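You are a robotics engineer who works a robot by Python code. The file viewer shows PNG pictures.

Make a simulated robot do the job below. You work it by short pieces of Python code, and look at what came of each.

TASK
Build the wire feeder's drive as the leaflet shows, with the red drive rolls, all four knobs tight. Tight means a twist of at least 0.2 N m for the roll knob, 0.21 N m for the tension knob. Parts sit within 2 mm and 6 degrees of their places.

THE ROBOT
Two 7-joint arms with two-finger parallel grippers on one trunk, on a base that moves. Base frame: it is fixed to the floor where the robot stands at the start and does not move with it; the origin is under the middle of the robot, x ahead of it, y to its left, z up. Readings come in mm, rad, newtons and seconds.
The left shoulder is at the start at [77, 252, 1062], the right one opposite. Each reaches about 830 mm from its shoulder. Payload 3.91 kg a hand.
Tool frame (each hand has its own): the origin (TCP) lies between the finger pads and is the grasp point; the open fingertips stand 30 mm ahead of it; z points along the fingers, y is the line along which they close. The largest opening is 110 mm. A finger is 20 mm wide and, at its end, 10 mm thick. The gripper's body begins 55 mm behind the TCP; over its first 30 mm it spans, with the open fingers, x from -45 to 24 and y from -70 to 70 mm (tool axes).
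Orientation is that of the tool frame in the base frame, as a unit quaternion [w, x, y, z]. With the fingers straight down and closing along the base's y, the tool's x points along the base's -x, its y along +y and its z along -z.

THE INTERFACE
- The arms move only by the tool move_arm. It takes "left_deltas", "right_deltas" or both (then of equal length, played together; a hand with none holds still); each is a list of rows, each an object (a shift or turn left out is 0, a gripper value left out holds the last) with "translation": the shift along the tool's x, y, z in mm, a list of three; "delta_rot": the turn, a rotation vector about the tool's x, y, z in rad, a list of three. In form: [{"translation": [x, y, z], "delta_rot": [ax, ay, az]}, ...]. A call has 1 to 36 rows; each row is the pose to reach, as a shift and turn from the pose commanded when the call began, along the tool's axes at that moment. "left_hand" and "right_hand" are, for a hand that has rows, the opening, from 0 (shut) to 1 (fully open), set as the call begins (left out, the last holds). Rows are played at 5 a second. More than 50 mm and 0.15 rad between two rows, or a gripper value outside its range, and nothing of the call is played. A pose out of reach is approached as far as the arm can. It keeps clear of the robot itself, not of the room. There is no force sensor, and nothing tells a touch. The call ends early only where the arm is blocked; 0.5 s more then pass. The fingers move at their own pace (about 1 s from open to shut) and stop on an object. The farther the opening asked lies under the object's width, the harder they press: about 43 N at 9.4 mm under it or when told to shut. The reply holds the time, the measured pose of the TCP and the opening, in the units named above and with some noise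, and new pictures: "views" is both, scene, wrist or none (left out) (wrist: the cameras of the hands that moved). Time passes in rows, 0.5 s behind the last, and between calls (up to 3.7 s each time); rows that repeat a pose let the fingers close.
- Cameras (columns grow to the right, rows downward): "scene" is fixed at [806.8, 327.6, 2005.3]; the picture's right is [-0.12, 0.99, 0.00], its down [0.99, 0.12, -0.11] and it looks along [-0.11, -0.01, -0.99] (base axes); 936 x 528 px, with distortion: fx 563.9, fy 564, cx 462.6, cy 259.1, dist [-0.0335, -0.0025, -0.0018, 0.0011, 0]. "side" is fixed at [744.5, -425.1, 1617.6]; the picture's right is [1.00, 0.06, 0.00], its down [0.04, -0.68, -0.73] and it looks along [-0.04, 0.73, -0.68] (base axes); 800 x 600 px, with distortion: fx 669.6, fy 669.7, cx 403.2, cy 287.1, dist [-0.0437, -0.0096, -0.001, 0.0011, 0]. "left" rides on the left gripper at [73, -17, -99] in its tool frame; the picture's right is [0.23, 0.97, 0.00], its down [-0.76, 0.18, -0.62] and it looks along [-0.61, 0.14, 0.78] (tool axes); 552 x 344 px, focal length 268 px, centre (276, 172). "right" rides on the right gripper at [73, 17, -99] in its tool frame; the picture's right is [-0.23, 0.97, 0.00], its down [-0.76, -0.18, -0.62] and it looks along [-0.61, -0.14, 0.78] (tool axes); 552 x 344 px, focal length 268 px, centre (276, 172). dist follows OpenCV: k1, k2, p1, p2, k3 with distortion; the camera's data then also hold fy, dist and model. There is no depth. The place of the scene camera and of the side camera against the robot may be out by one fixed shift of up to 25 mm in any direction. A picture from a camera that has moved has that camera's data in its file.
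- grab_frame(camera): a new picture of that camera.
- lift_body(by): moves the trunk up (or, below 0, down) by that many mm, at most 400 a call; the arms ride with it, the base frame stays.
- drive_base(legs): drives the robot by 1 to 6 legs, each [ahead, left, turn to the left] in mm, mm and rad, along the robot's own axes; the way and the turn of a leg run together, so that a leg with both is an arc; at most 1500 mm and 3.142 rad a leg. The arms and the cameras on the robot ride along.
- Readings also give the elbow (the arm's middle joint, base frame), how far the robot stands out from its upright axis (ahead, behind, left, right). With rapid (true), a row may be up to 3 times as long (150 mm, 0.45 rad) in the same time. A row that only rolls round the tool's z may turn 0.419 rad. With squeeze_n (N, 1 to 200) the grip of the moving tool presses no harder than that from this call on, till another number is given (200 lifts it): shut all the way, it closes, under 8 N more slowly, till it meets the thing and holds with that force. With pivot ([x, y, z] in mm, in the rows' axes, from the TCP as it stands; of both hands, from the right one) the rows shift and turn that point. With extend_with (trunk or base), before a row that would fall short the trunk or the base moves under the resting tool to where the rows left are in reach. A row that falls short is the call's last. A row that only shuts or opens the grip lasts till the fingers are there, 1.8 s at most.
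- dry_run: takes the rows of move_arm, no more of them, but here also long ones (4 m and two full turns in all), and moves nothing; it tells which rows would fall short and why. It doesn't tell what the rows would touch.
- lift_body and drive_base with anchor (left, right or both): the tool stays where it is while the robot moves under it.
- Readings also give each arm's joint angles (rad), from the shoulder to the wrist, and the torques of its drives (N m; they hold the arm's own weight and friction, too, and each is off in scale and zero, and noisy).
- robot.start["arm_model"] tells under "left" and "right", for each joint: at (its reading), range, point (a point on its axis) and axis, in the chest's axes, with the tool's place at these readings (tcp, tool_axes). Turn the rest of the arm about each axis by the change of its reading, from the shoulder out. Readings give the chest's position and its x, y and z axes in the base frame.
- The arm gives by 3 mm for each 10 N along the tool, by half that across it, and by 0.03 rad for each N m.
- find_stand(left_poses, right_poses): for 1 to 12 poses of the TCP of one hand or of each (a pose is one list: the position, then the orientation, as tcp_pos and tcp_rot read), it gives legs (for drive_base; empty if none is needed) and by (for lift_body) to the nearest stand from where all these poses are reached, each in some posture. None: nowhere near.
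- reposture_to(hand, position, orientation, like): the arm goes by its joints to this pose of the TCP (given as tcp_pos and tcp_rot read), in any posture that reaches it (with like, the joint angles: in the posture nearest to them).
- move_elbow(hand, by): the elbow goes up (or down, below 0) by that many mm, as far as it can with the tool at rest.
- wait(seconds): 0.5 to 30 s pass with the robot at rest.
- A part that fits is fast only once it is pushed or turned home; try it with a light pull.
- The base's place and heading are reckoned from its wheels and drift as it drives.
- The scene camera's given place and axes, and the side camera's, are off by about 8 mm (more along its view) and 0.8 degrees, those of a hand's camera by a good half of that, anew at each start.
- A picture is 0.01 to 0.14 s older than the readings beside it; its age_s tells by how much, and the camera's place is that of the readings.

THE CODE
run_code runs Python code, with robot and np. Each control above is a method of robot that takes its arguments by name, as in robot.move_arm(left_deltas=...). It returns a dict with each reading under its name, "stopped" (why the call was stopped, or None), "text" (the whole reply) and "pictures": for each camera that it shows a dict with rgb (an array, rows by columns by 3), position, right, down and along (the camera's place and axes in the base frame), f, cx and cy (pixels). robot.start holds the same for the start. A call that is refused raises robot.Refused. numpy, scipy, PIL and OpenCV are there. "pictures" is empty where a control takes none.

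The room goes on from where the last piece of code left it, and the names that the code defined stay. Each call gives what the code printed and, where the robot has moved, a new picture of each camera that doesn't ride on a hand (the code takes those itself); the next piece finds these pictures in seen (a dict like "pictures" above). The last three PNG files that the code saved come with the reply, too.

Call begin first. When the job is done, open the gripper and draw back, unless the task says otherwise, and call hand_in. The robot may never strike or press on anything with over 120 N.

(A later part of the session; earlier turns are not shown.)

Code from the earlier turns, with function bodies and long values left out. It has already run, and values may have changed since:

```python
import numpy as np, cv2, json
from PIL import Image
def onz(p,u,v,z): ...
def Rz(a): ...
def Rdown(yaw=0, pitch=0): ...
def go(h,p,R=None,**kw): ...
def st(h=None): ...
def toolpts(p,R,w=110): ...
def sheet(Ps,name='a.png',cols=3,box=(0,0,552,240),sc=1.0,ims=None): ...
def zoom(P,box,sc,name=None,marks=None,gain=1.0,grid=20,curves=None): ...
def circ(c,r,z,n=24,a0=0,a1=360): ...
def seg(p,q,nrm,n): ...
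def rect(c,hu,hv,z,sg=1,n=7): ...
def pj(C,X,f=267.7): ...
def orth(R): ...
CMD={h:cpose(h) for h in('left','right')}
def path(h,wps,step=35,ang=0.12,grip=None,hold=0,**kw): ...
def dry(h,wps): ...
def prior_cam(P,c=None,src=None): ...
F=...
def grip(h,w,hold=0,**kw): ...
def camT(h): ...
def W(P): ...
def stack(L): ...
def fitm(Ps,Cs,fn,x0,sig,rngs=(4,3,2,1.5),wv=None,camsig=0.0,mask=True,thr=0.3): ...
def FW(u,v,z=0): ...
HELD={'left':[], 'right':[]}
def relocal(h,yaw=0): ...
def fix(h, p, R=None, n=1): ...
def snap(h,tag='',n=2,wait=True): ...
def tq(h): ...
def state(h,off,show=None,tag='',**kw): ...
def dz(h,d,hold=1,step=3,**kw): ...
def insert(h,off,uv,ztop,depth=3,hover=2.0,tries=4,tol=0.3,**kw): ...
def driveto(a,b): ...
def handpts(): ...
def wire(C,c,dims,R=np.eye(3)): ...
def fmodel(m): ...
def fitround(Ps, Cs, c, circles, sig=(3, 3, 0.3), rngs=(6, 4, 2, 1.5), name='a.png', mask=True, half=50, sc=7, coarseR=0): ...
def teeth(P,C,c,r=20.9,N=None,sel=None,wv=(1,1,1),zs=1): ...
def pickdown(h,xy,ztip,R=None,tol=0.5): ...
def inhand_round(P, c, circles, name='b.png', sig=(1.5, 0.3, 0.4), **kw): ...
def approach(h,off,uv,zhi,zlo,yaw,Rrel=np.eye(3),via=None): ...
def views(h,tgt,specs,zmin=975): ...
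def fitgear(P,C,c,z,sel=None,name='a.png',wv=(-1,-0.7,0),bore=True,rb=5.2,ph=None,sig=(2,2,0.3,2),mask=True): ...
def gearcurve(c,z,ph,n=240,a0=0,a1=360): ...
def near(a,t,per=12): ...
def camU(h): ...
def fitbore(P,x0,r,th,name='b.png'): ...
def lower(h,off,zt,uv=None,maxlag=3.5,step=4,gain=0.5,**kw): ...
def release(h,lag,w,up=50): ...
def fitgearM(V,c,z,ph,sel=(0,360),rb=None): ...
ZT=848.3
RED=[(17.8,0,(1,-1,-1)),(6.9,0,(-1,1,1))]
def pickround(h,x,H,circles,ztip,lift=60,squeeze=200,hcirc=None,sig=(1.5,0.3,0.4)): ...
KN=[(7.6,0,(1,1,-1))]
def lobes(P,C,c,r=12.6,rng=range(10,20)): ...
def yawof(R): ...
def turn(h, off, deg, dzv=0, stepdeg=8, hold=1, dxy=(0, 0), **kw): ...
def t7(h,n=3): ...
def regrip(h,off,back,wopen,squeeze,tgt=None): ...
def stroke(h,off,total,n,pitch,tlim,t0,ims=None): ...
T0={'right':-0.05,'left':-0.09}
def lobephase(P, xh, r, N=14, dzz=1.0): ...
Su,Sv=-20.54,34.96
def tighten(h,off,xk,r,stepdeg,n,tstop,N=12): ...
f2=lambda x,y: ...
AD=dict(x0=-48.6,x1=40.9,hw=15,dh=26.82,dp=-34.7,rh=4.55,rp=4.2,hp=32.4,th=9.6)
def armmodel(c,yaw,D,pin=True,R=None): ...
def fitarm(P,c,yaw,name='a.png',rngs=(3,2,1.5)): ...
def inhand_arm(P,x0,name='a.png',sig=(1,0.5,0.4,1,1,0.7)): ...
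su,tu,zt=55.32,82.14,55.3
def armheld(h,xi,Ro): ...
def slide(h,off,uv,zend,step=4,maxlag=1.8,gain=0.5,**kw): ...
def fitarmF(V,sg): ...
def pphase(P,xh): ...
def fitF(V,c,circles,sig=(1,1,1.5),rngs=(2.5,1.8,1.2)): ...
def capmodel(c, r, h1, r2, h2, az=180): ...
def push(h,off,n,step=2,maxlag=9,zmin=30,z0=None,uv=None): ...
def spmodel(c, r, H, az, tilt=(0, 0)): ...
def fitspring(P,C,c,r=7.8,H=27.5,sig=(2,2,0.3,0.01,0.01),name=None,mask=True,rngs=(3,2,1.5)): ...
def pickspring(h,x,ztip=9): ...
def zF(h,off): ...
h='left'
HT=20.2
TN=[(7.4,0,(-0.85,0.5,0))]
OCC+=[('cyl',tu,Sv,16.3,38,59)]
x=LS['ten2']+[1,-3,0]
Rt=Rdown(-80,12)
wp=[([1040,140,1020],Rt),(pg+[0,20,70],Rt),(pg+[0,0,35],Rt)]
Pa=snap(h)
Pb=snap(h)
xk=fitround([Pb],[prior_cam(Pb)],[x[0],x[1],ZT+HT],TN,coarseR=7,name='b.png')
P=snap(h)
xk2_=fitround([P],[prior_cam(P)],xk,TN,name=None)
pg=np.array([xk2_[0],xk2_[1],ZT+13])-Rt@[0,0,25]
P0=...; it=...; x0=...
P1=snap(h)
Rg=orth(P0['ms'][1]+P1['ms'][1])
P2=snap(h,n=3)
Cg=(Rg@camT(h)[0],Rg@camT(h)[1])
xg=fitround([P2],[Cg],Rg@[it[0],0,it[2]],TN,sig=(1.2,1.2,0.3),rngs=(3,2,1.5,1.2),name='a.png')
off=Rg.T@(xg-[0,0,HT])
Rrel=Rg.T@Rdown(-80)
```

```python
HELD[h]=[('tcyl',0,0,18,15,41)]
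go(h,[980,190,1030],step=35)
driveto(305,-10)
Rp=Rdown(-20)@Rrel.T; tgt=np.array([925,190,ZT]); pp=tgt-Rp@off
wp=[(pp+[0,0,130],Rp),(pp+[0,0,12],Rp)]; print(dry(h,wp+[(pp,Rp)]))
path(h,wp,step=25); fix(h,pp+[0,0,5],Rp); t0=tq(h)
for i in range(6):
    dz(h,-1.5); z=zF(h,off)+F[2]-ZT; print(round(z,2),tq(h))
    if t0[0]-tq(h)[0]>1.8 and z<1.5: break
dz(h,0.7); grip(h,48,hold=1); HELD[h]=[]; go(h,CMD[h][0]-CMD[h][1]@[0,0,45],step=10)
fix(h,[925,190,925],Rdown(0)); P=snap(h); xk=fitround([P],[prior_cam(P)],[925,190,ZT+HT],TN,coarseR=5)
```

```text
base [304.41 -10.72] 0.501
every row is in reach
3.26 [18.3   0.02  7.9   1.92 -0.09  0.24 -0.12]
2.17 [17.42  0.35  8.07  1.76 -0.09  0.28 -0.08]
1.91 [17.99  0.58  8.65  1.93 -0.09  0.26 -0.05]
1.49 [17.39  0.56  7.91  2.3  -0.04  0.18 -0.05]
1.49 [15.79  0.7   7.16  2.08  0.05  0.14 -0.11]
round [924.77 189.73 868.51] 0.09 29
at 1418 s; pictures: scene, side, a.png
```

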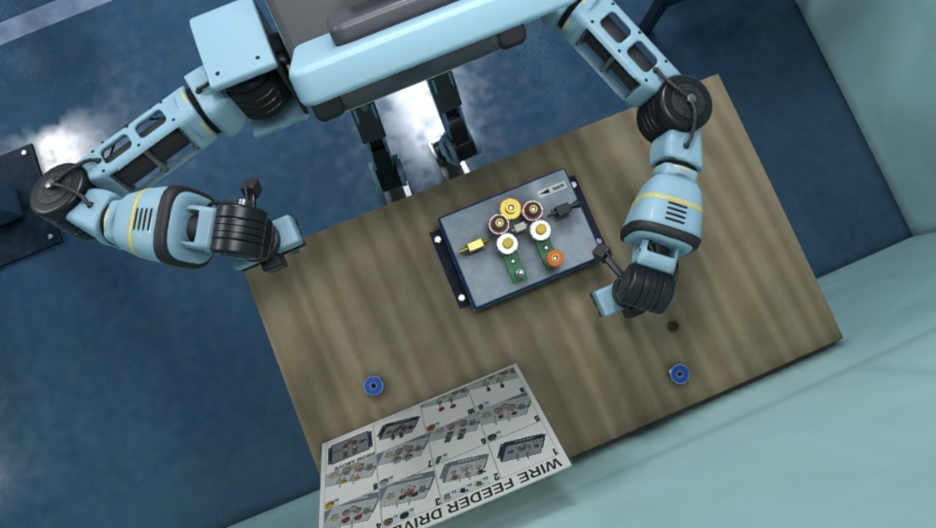

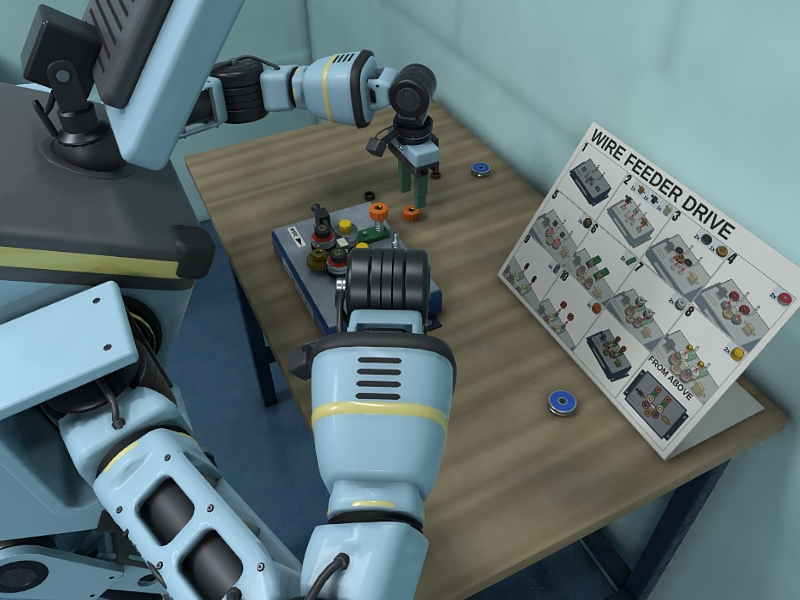

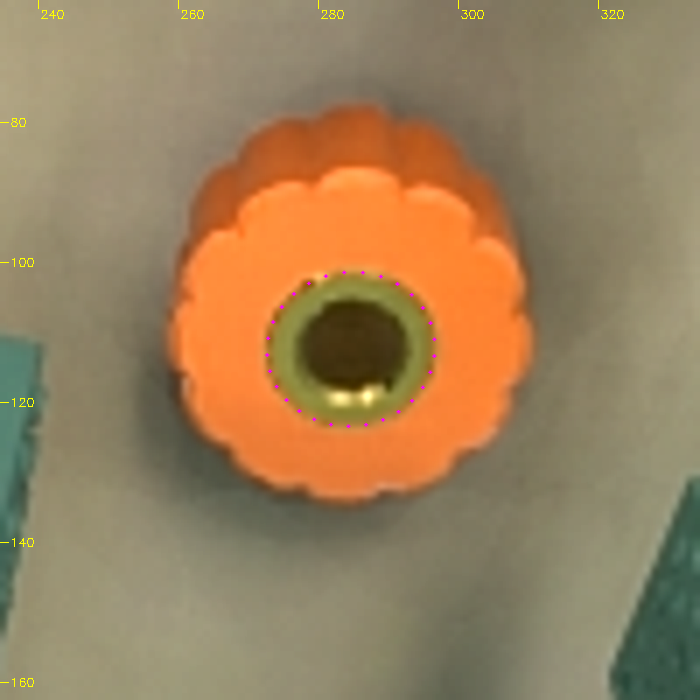

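```python
xh,P2=pickround(h,xk,HT,TN,8.0,squeeze=25,lift=100); off=xh+[0,0,HT]; xth=xh.copy(); print(off)
HELD[h]=[('tcyl',xh[0],0,16.3,xh[2],xh[2]+HT)]
dz(h,1035-CMD[h][0][2],step=25,hold=0)
P=relocal(h,0); F[2]=902.3
uv=(tu,-Sv); p=FW(tu,-Sv,85)
t=dry(h,[([p[0],p[1],1030],Rdown(40)),(p,Rdown(80))]+[(p,Rdown(y)) for y in np.linspace(80,-170,12)]); print(t); assert 'every' in t
approach(h,off,uv,zt+22,zt+5,75); st(h)
ok,P,X=insert(h,off,uv,zt,depth=4,hover=2.5,tol=0.45,show='c.png',sc=3); print(ok)
if ok:
    P,X,lag=lower(h,off,42,uv,maxlag=2.5,step=3)
x2=inhand_round(P,xth,TN,rngs=(2,1.5,1.2),name='a.png')
```

```text
pickdown err [ 0.31 -0.6   1.67]
round [925.62 190.39 868.58] 0.29 29
in tool [-0.59  1.23 19.4 ]
round [925.66 190.78 868.63] 0.16 29
in tool [ 1.05 -0.27 16.87]
w 30.8 [926.7  191.04 885.39]
w 30.8
round [ 0.85  0.06 16.85] 0.19 29
ztop 16.946498512076733
[ 0.85  0.06 37.05]
fit (array([-0.26,  0.31, -0.26,  0.07,  0.16, -0.08]), 0.37, 123)
F [735.77  74.47 901.99  -0.92] change [ 0.22 -0.22 -0.31 -0.15] (array([ 0.12, -0.05, -0.06,  0.02,  0.03,  0.03]), 0.37, 123)
every row is in reach
  servo 0 err [ 0.53 -2.74  0.26] rot [ 0.07 -0.04 -0.17] (0.27, 82)
  servo 1 err [-0.   -0.46  0.33] rot [ 0.   -0.12 -0.26] (0.24, 80)
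left [ 818.14   38.48 1002.4 ] ypr [74.46  0.07  0.09] w 30.8 q [ 2.2   0.33 -1.59  1.56  1.72 -1.6   2.53] elb [ 689.36  316.26 1176.5 ]
base [304.41 -10.72] 0.501 chest [ 349.26   -9.8  1137.9 ]
  aligned 1 [ 81.97 -35.06  58.13] err [ 0.17  0.1  -0.33] (0.24, 65)
  try 0 [ 81.56 -34.74  52.2 ] lag 0.90 tq [17.27  0.18  8.5  -0.15  0.12 -0.06 -0.17]
True
  z [ 82.38 -35.14  48.1 ] lag -1.1 tq [17.52  0.35  8.2   0.18 -0.03  0.08 -0.1 ] w 30.8 (0.22, 53)
  z [ 82.39 -35.26  45.97] lag -0.2 tq [17.81  0.71  8.49  0.04  0.03  0.03 -0.03] w 30.8 (0.23, 51)
  z [ 82.16 -34.63  43.68] lag 0.5 tq [17.72 -0.1   8.25 -0.34 -0.27  0.   -0.04] w 30.8 (0.2, 48)
  z [ 82.19 -34.64  43.66] lag 2.7 tq [16.75 -0.47  7.32 -0.63 -0.33  0.38 -0.08] w 30.8 (0.18, 48)
round [ 0.99  0.07 16.83] 0.18 27
at 1438 s; pictures: scene, side, b.png, c.png, a.png
```

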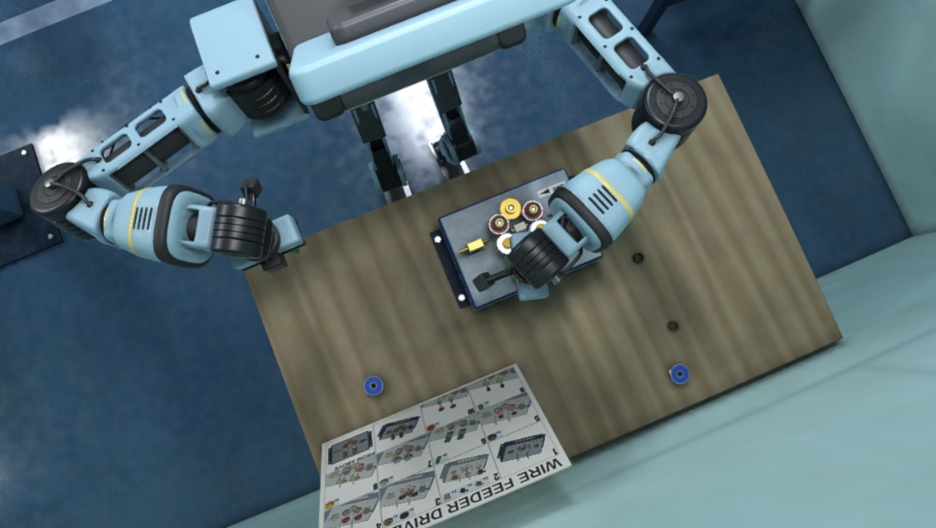

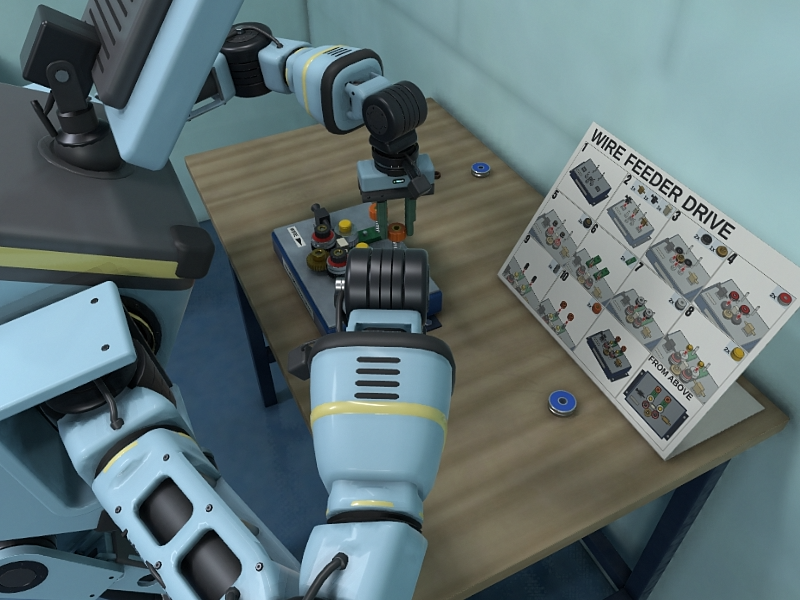

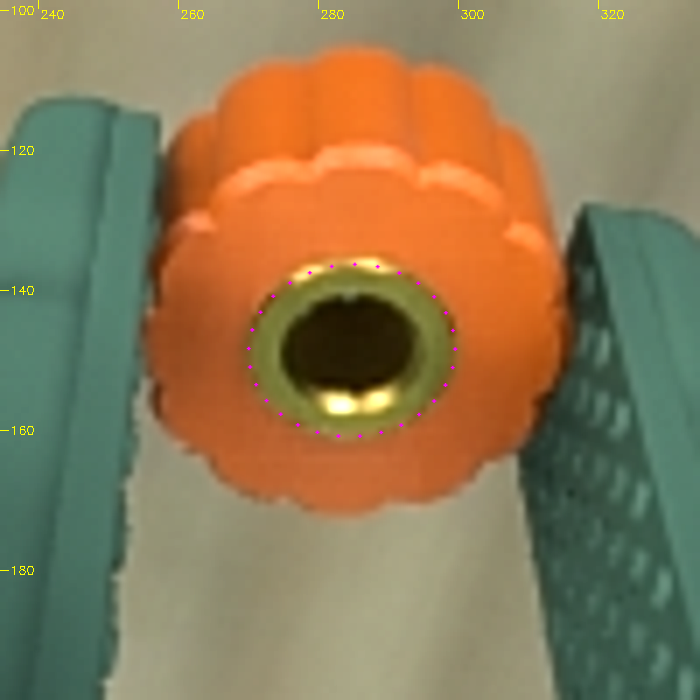

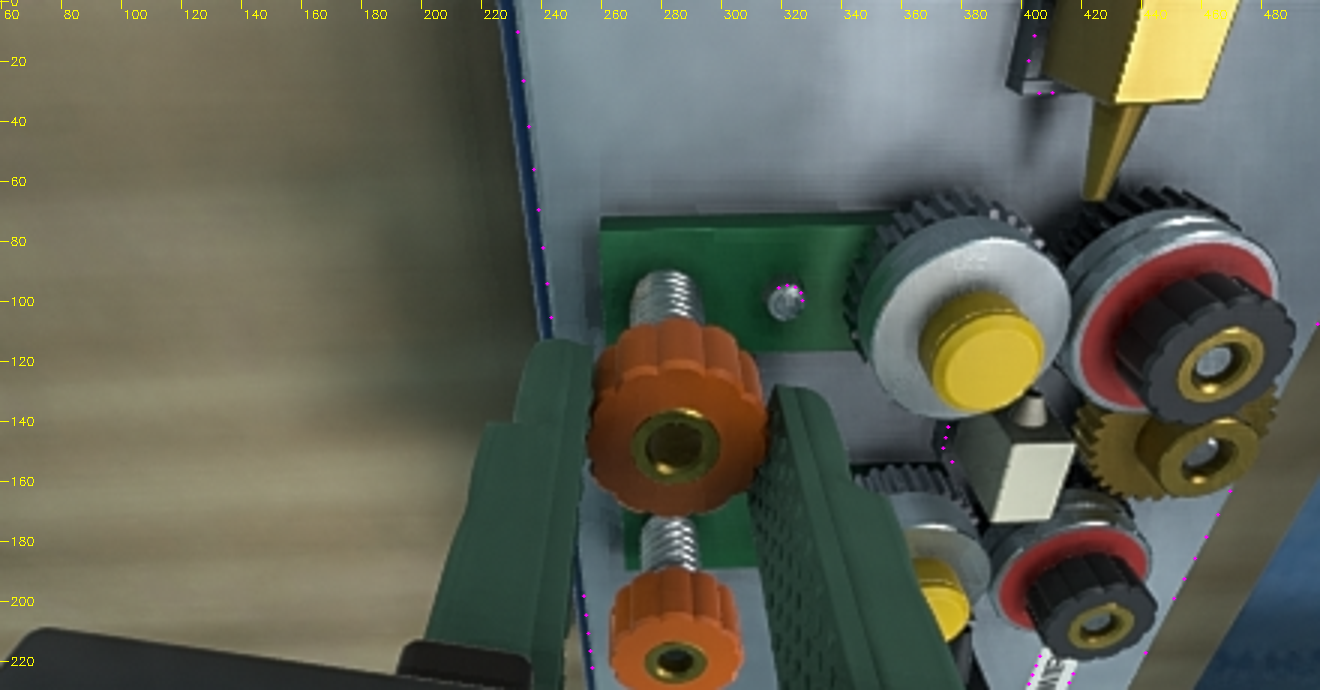

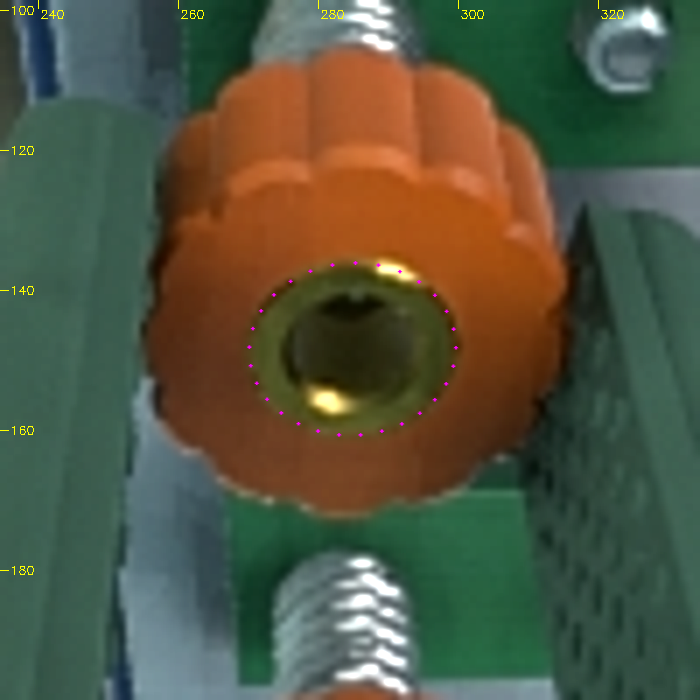

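```python
ims=[]; dz(h,-0.7)
hit,deg,X=stroke(h,off,295,5,1.25,0.25,T0[h],ims); print(hit,deg)
P,X1=state(h,off); z1=zF(h,off)
dz(h,6); P,X=state(h,off,tag='pull'); z2=zF(h,off); print(z1,z2)
assert z2-z1<0.6
dz(h,-2.2); zk=42.7; ims=[]
for k in range(4):
    regrip(h,off,295,39,12,(tu,-Sv,max(zk,38.3))); P,X=state(h,off,tag='grip')
    hit,deg,X=stroke(h,off,295,5,1.25,0.15,T0[h],ims); zk-=deg/360*1.25; print(k,hit,deg,zk)
    if hit: break
sheet(None,'a.png',cols=5,box=(0,0,270,255),ims=ims)
```

```text
yaw 15 [ 81.79 -35.37  43.71] t7 -0.01 w 30.8
   yaw -44 [ 81.5  -34.8   43.88] t7 -0.14 w 30.8
   yaw -103 [ 81.86 -34.88  43.47] t7 -0.07 w 30.8
   yaw -162 [ 81.99 -34.77  43.6 ] t7 -0.12 w 30.8
   yaw 139 [ 82.49 -34.96  43.17] t7 -0.05 w 30.8
False 295
 at [ 82.51 -34.96  43.17] cmd [ 82.88 -37.72  37.16] ypr [140.39   0.1    0.01] w 30.8 tq [14.7   0.04  6.49  1.04  0.19 -0.16 -0.14] (0.3, 45)
pull at [ 82.41 -34.93  43.23] cmd [ 82.88 -37.72  43.16] ypr [140.26   0.03   0.04] w 30.8 tq [20.21  0.67 10.99  0.31 -0.17  0.03 -0.12] (0.3, 45)
43.31585863908856 43.370898103234936
grip at [ 82.06 -34.87  42.06] cmd [ 82.88 -37.72  40.96] ypr [75.11  0.07  0.06] w 31.8 tq [17.91 -0.57  8.18  0.   -0.02  0.11 -0.05] (0.19, 44)
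   yaw 15 [ 81.68 -35.32  42.01] t7 -0.03 w 31.8
   yaw -44 [ 81.45 -34.78  42.14] t7 -0.07 w 31.8
   yaw -103 [ 81.85 -35.15  41.71] t7 -0.11 w 31.8
   yaw -162 [ 81.92 -34.78  41.71] t7 -0.08 w 31.8
   yaw 139 [ 82.6  -34.95  41.42] t7 -0.07 w 31.8
0 False 295 41.675694444444446
grip at [ 82.04 -34.72  42.08] cmd [ 82.88 -37.72  39.93] ypr [75.05 -0.09  0.13] w 30.5 tq [17.99 -0.32  8.24  0.09  0.06  0.02 -0.08] (0.25, 47)
   yaw 15 [ 81.99 -35.28  41.71] t7 -0.06 w 30.5
   yaw -44 [ 81.54 -34.74  42.16] t7 -0.10 w 30.5
   yaw -103 [ 81.85 -35.11  41.51] t7 -0.03 w 30.5
   yaw -162 [ 81.91 -34.75  41.73] t7 0.04 w 30.5
   yaw 139 [ 82.52 -35.    41.4 ] t7 -0.02 w 30.5
1 False 295 40.65138888888889
grip at [ 82.11 -34.41  40.7 ] cmd [ 83.19 -37.18  39.82] ypr [75.22  0.08  0.  ] w 30.7 tq [17.65 -0.3   7.92  0.08  0.01  0.01 -0.05] (0.2, 43)
   yaw 15 [ 81.95 -35.16  40.66] t7 -0.08 w 30.7
   yaw -44 [ 81.81 -35.05  40.73] t7 -0.04 w 30.6
   yaw -103 [ 81.84 -35.23  40.3 ] t7 -0.04 w 30.6
   yaw -162 [ 81.93 -34.91  40.34] t7 -0.06 w 30.6
   yaw 139 [ 82.38 -34.73  40.1 ] t7 0.03 w 30.5
2 False 295 39.62708333333333
grip at [ 82.06 -34.5   39.59] cmd [ 83.05 -38.06  38.87] ypr [75.18 -0.06 -0.09] w 31.0 tq [17.03 -0.05  8.42  0.46  0.43 -0.33 -0.05] (0.27, 43)
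   yaw 15 [ 81.94 -35.34  39.31] t7 -0.06 w 31.0
   yaw -44 [ 81.63 -34.82  39.52] t7 -0.01 w 31.0
   yaw -103 [ 81.73 -35.23  39.06] t7 0.04 w 31.0
   yaw -162 [ 81.46 -34.89  39.05] t7 -0.12 w 31.0
   yaw 139 [ 82.26 -34.9   39.2 ] t7 -0.10 w 30.8
3 False 295 38.602777777777774
at 1532 s; pictures: scene, side, a.png
```

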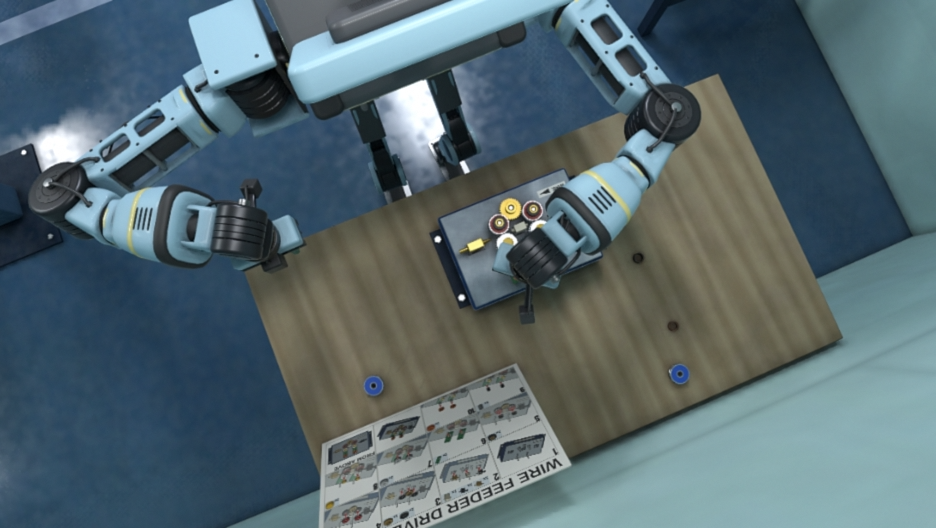

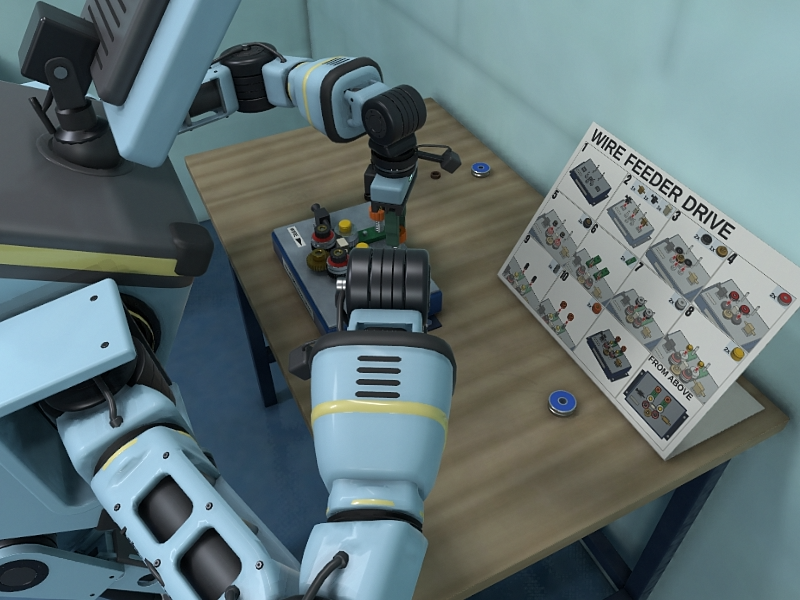

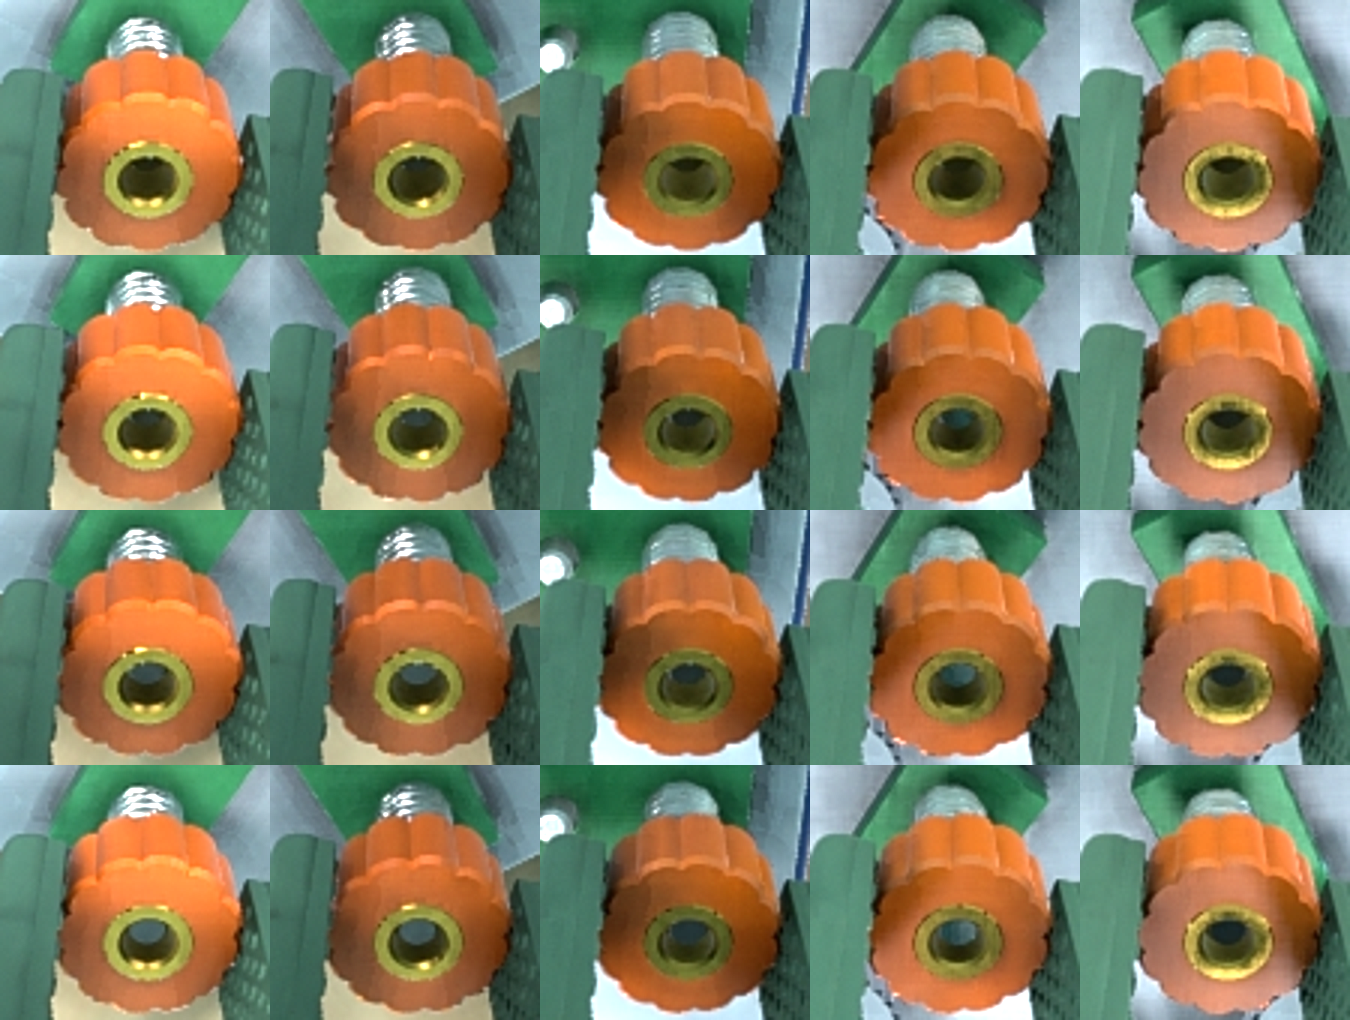

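```python
regrip(h,off,295,39,25,(tu,-Sv,38.8)); P,X=state(h,off,tag='grip')
xt2=inhand_round(P,xth,TN,rngs=(3,2,1.5,1.2),sig=(1.5,0.4,1))
print(tighten(h,off,xt2,15.6,5,45,0.37))
P,X=state(h,off)
```

```text
grip at [ 82.04 -34.66  38.78] cmd [ 83.45 -38.31  37.89] ypr [75.01  0.06  0.23] w 30.8 tq [17.68 -0.85  8.09  0.69  0.05 -0.04 -0.05] (0.25, 41)
round [ 0.85  0.09 16.85] 0.13 29
  yaw 69.7 cmd 69.1 t7 0.23 w 30.8 lobe 8.9 (0.45) knob 18.6
  yaw 64.8 cmd 64.1 t7 0.24 w 30.8 lobe 8.8 (0.21) knob 13.7
  yaw 59.5 cmd 59.1 t7 0.07 w 30.8 lobe 9.8 (0.47) knob 9.3
  yaw 54.7 cmd 54.1 t7 0.35 w 30.8 lobe 8.2 (0.35) knob 3.0
  yaw 49.5 cmd 49.1 t7 0.26 w 30.8 lobe 9.2 (0.36) knob 28.7
  yaw 44.6 cmd 44.1 t7 0.34 w 30.8 lobe 8.4 (0.36) knob 23.0
  yaw 39.6 cmd 39.1 t7 0.32 w 30.8 lobe 9.0 (0.42) knob 18.5
  yaw 34.7 cmd 34.1 t7 0.36 w 30.8 lobe 8.8 (0.40) knob 13.5
  yaw 29.9 cmd 29.1 t7 0.36 w 30.8 lobe 8.6 (0.36) knob 8.5
  yaw 24.6 cmd 24.1 t7 0.36 w 30.8 lobe 9.8 (0.41) knob 4.4
  yaw 19.9 cmd 19.1 t7 0.36 w 30.8 lobe 9.5 (0.42) knob 29.4
  yaw 14.8 cmd 14.1 t7 0.41 w 30.8 lobe 9.2 (0.34) knob 24.0
True
 at [ 81.49 -35.3   38.98] cmd [ 83.45 -38.31  37.89] ypr [15.75  0.29  0.17] w 30.8 tq [19.09 -1.91 10.54  0.2  -0.26  0.61 -0.5 ] (0.37, 44)
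at 1550 s; pictures: scene, side, b.png
```

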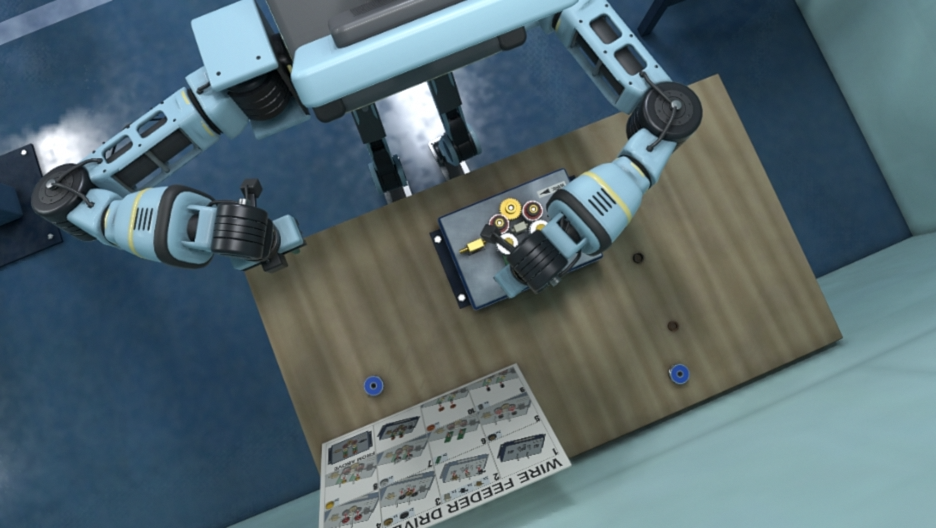

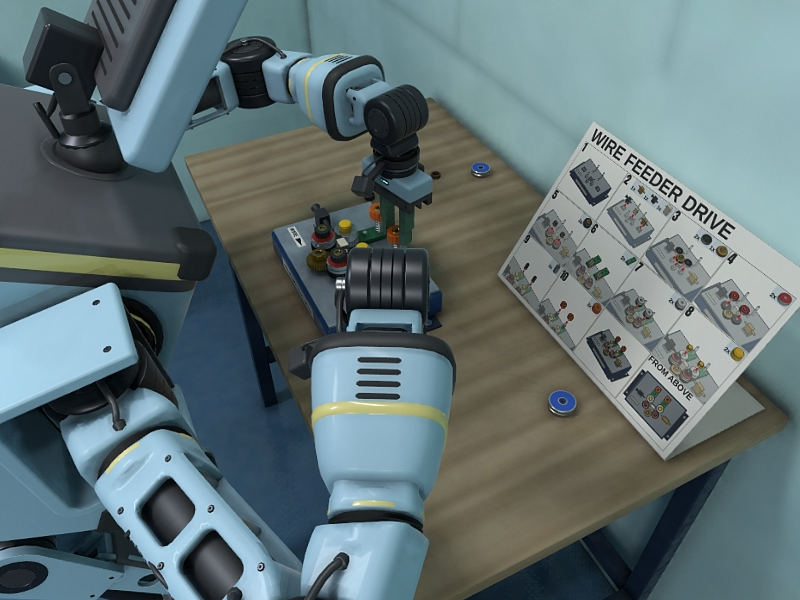

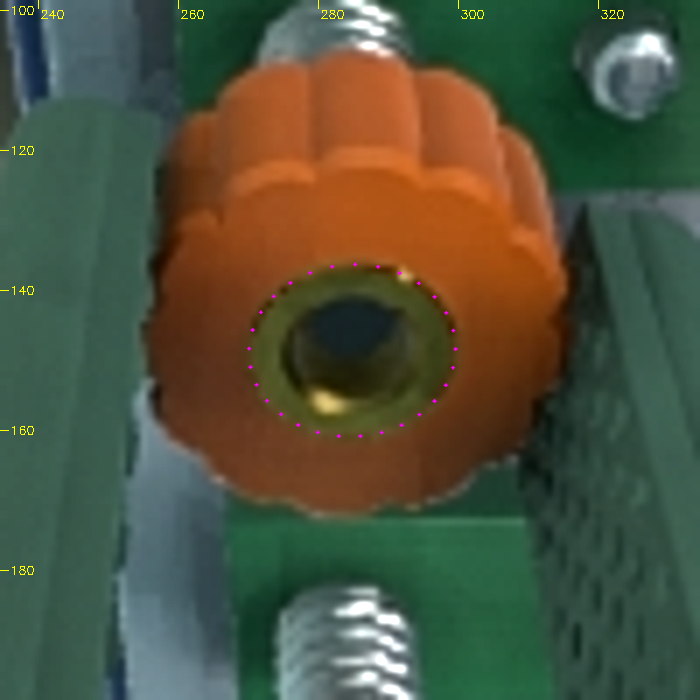

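```python
grip(h,42,hold=2); HELD[h]=[]; dz(h,70,step=8,hold=0)
OCC+=[('cyl',tu,-Sv,16.3,38,59)]
grip(h,100)
V=views(h,(15,0,25),[(0,-12,270),(60,-5,260),(0,10,250),(-60,0,260),(-120,-5,260),(-170,-10,260)],zmin=985)
print([P['id'] for P in V],[P['fit'][1:] for P in V])
sheet(V[:4],'a.png',cols=2,box=(116,0,446,210),sc=2.6); sheet(V[4:],'b.png',cols=2,box=(116,0,446,210),sc=2.6)
```

```text
[886, 887, 888, 889, 890, 891] [(0.29, 135), (0.28, 116), (0.36, 118), (0.3, 82), (0.22, 97), (0.39, 109)]
at 1569 s; pictures: scene, side, a.png, b.png
```

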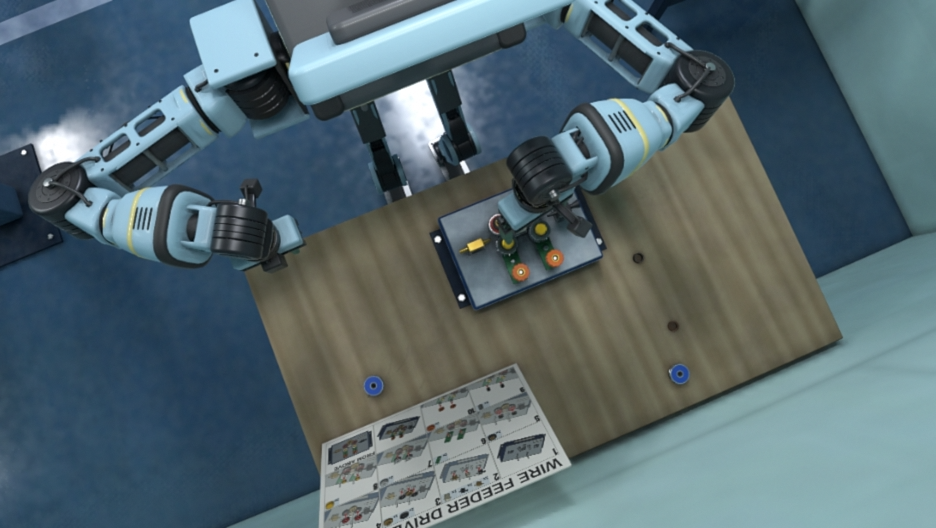

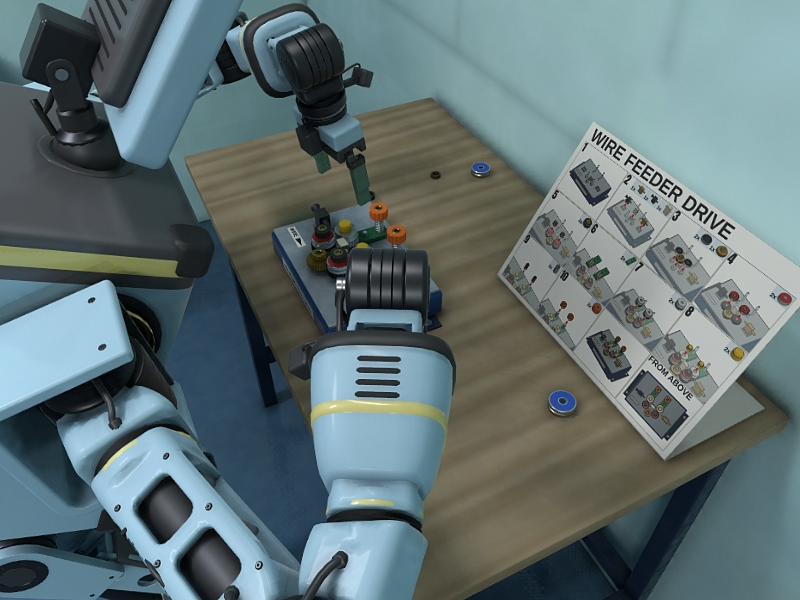

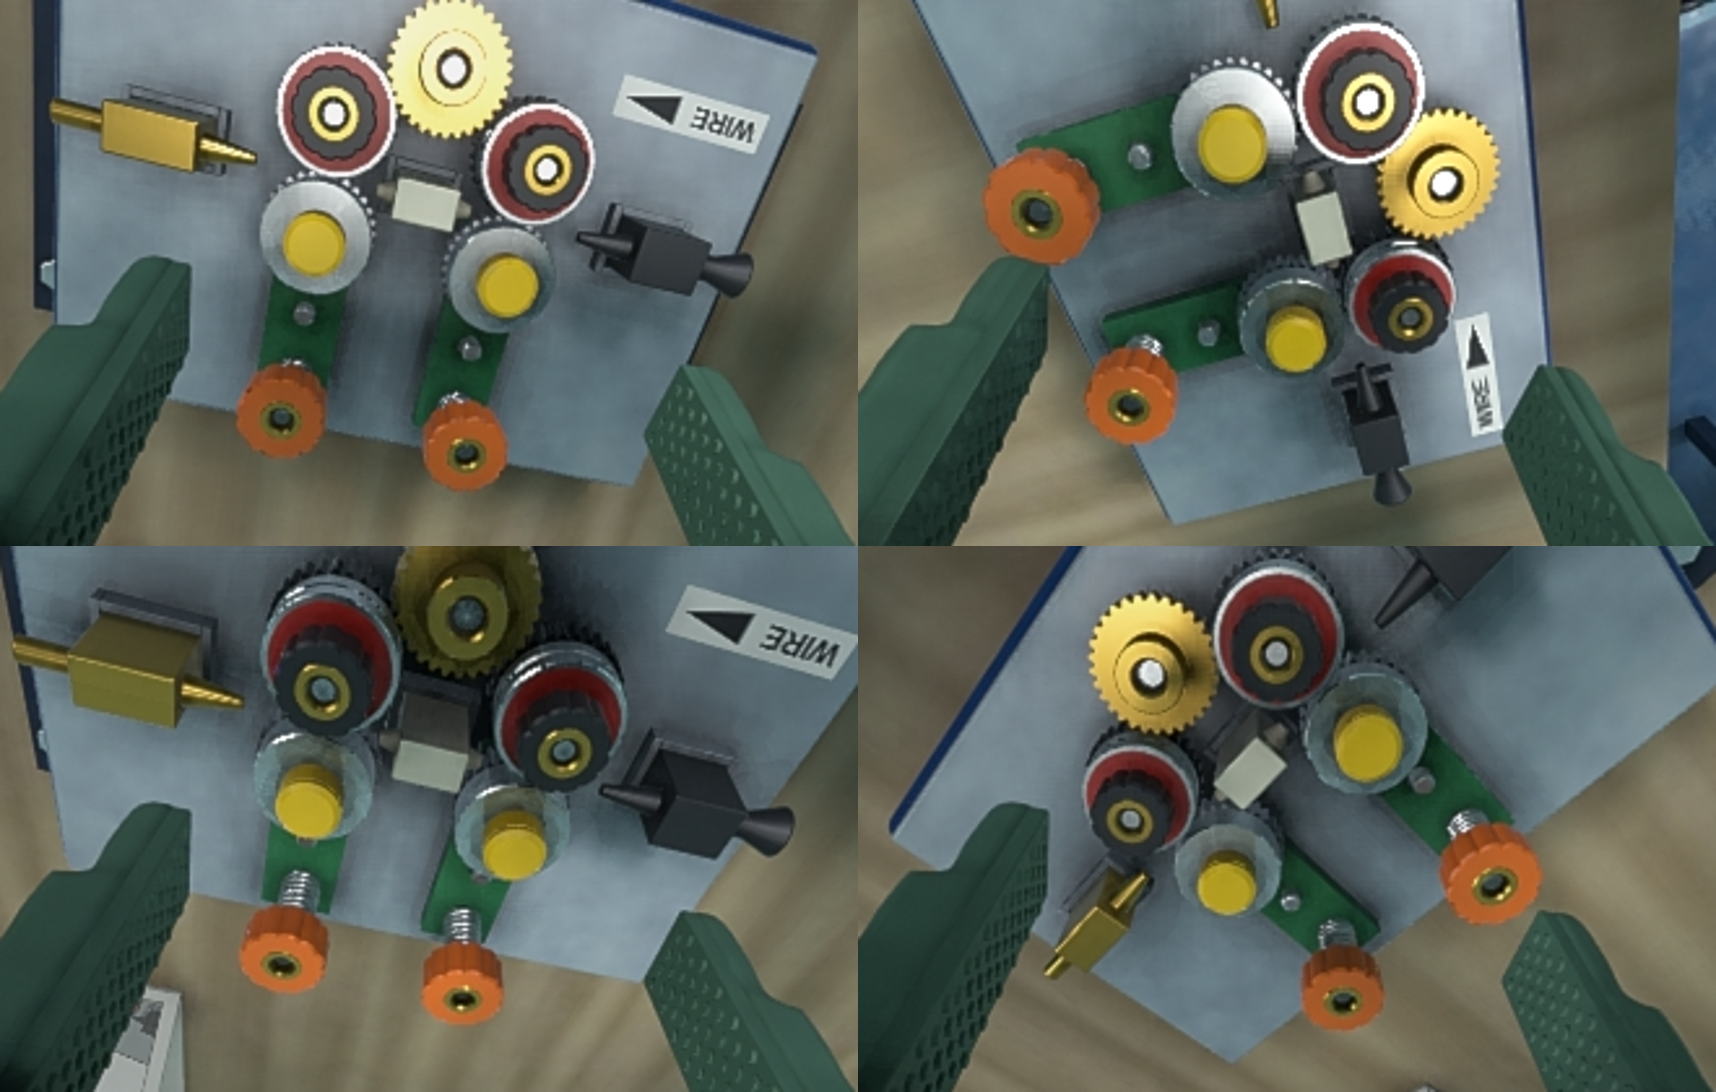

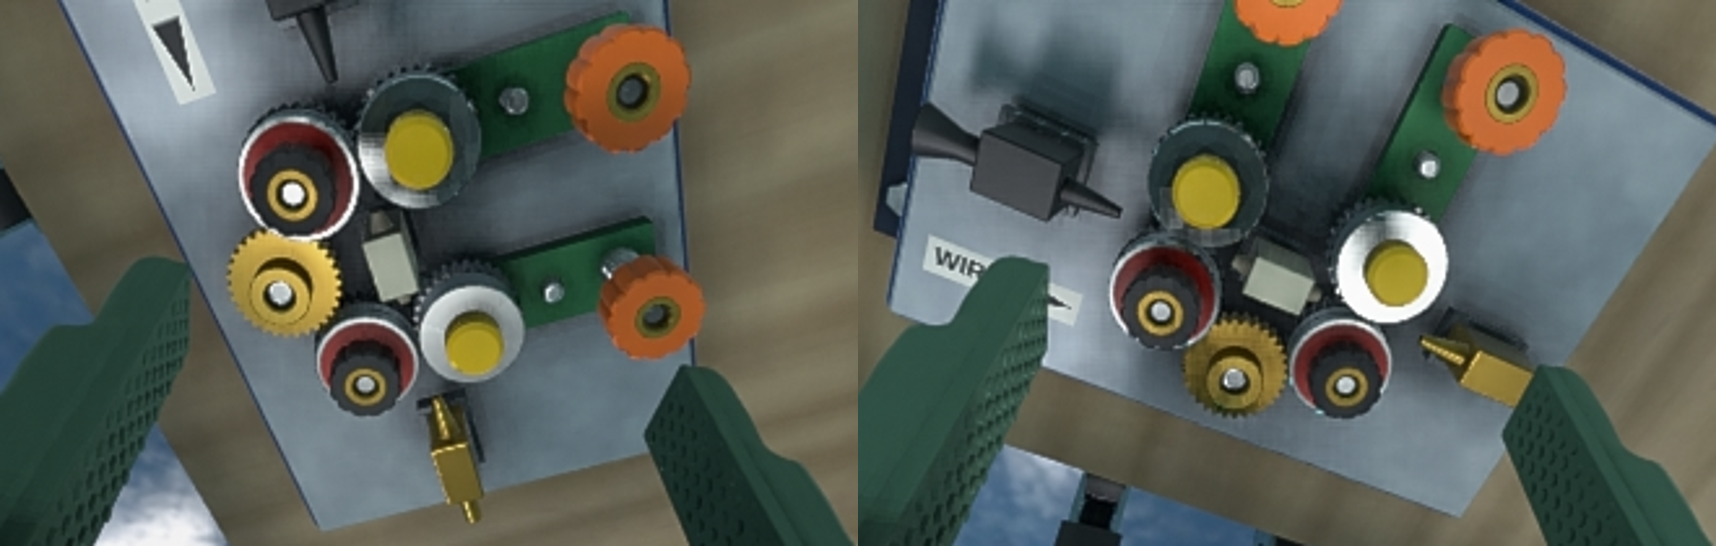

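```python
print(RED)
def meas_round(name,c,circles,sig=(1,1,1.5)):
    print(name,'nominal',np.round(c,1),end=' '); return fitround(V,[P['C'] for P in V],c,circles,sig=sig,rngs=(2.2,1.6,1.2),name=None)
for s in(-1,1):
    print('side',s)
    meas_round('red',[Su,s*Sv,35],RED)
    meas_round('rollknob',[Su,s*Sv,50.5],KN)
    meas_round('press',[20.6,s*Sv,34.5],[(19.6,0,None)])
    meas_round('cap',[20.6,s*Sv,45],[(10.55,0,(1,1,-2))])
    meas_round('tension',[tu,s*Sv,58.5],TN)
    fn=lambda x:[m[:48] for m in armmodel(x[:3],x[3],AD)]
    def fn(x):
        X,Tg,N=stack([seg([-8,k*AD['hw'],0],[AD['x1']-14,k*AD['hw'],0],[0,k,0],14) for k in(-1,1)]); R=Rz(x[3]); return X@R.T+x[:3],Tg@R.T,N@R.T
    print('arm',fitm(V,[P['C'] for P in V],fn,[su,s*Sv,10.9,0],[0.01,1,0.7,1],rngs=(1.8,1.4,1.2)))
meas_round('pinion hub',[-42,0,33],[(11,0,None)])
for nm,(hu,v0,v1) in dict(white=(6.8,-10.8,10.8),outlet=(7.8,-106.8,-77),inlet=(9.8,79.3,104.7)).items():
    def fn(x):
        X,Tg,N=rect((0,0),hu,(v1-v0)/2,0,n=10); R=Rz(x[3]); return X@R.T+x[:3],Tg@R.T,N@R.T
    print(nm,(v0+v1)/2,fitm(V,[P['C'] for P in V],fn,[0,(v0+v1)/2,38.4,0],[1,1,1.5,2],rngs=(2,1.5,1.2)))
P=V[0]; C=P['C']
cur=[pj(C,circ((u,s*Sv),r,z,60)[0]) for s in(-1,1) for u,r,z in((Su,20,35),(Su,7.6,50.5),(20.6,19.6,34.5),(20.6,10.55,44.8),(tu,7.4,58.5))]+[pj(C,circ((-42,0),11,33,60)[0])]
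cur+=[pj(C,np.array([[-a,b,38.4],[a,b,38.4],[a,c,38.4],[-a,c,38.4],[-a,b,38.4]])) for a,b,c in((6.8,-10.8,10.8),(7.8,-106.8,-77),(9.8,79.3,104.7))]
zoom(P,(126,0,426,200),6,'a.png',curves=cur,gain=1.15);
```

```text
[(17.8, 0, (1, -1, -1)), (6.9, 0, (-1, 1, 1))]
side -1
red nominal [-20.5 -35.   35. ] round [-20.25 -34.75  35.34] 0.26 301
rollknob nominal [-20.5 -35.   50.5] round [-20.51 -34.97  51.25] 0.1 180
press nominal [ 20.6 -35.   34.5] round [ 20.85 -34.59  34.83] 0.21 269
cap nominal [ 20.6 -35.   45. ] round [ 20.91 -34.22  45.02] 0.33 220
tension nominal [ 82.1 -35.   58.5] round [ 82.21 -34.99  58.51] 0.18 161
arm (array([ 55.32, -34.97,  10.55,  -0.49]), 0.14, 152)
side 1
red nominal [-20.5  35.   35. ] round [-20.21  35.39  35.27] 0.25 292
rollknob nominal [-20.5  35.   50.5] round [-20.51  34.96  51.24] 0.11 180
press nominal [20.6 35.  34.5] round [20.79 34.46 34.59] 0.32 256
cap nominal [20.6 35.  45. ] round [20.28 34.86 45.1 ] 0.34 192
tension nominal [82.1 35.  58.5] round [82.22 35.09 58.73] 0.19 138
arm (array([55.32, 34.68, 10.3 , -0.36]), 0.15, 137)
pinion hub nominal [-42   0  33] round [-42.1   -0.42  33.63] 0.28 250
white 0.0 (array([ 0.18,  0.31, 39.14,  0.41]), 0.15, 235)
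outlet -91.9 (array([  0.45, -92.55,  38.25,   0.54]), 0.21, 175)
inlet 92.0 (array([-0.14, 92.07, 38.21,  0.53]), 0.14, 173)
at 1569 s; pictures: a.png
```

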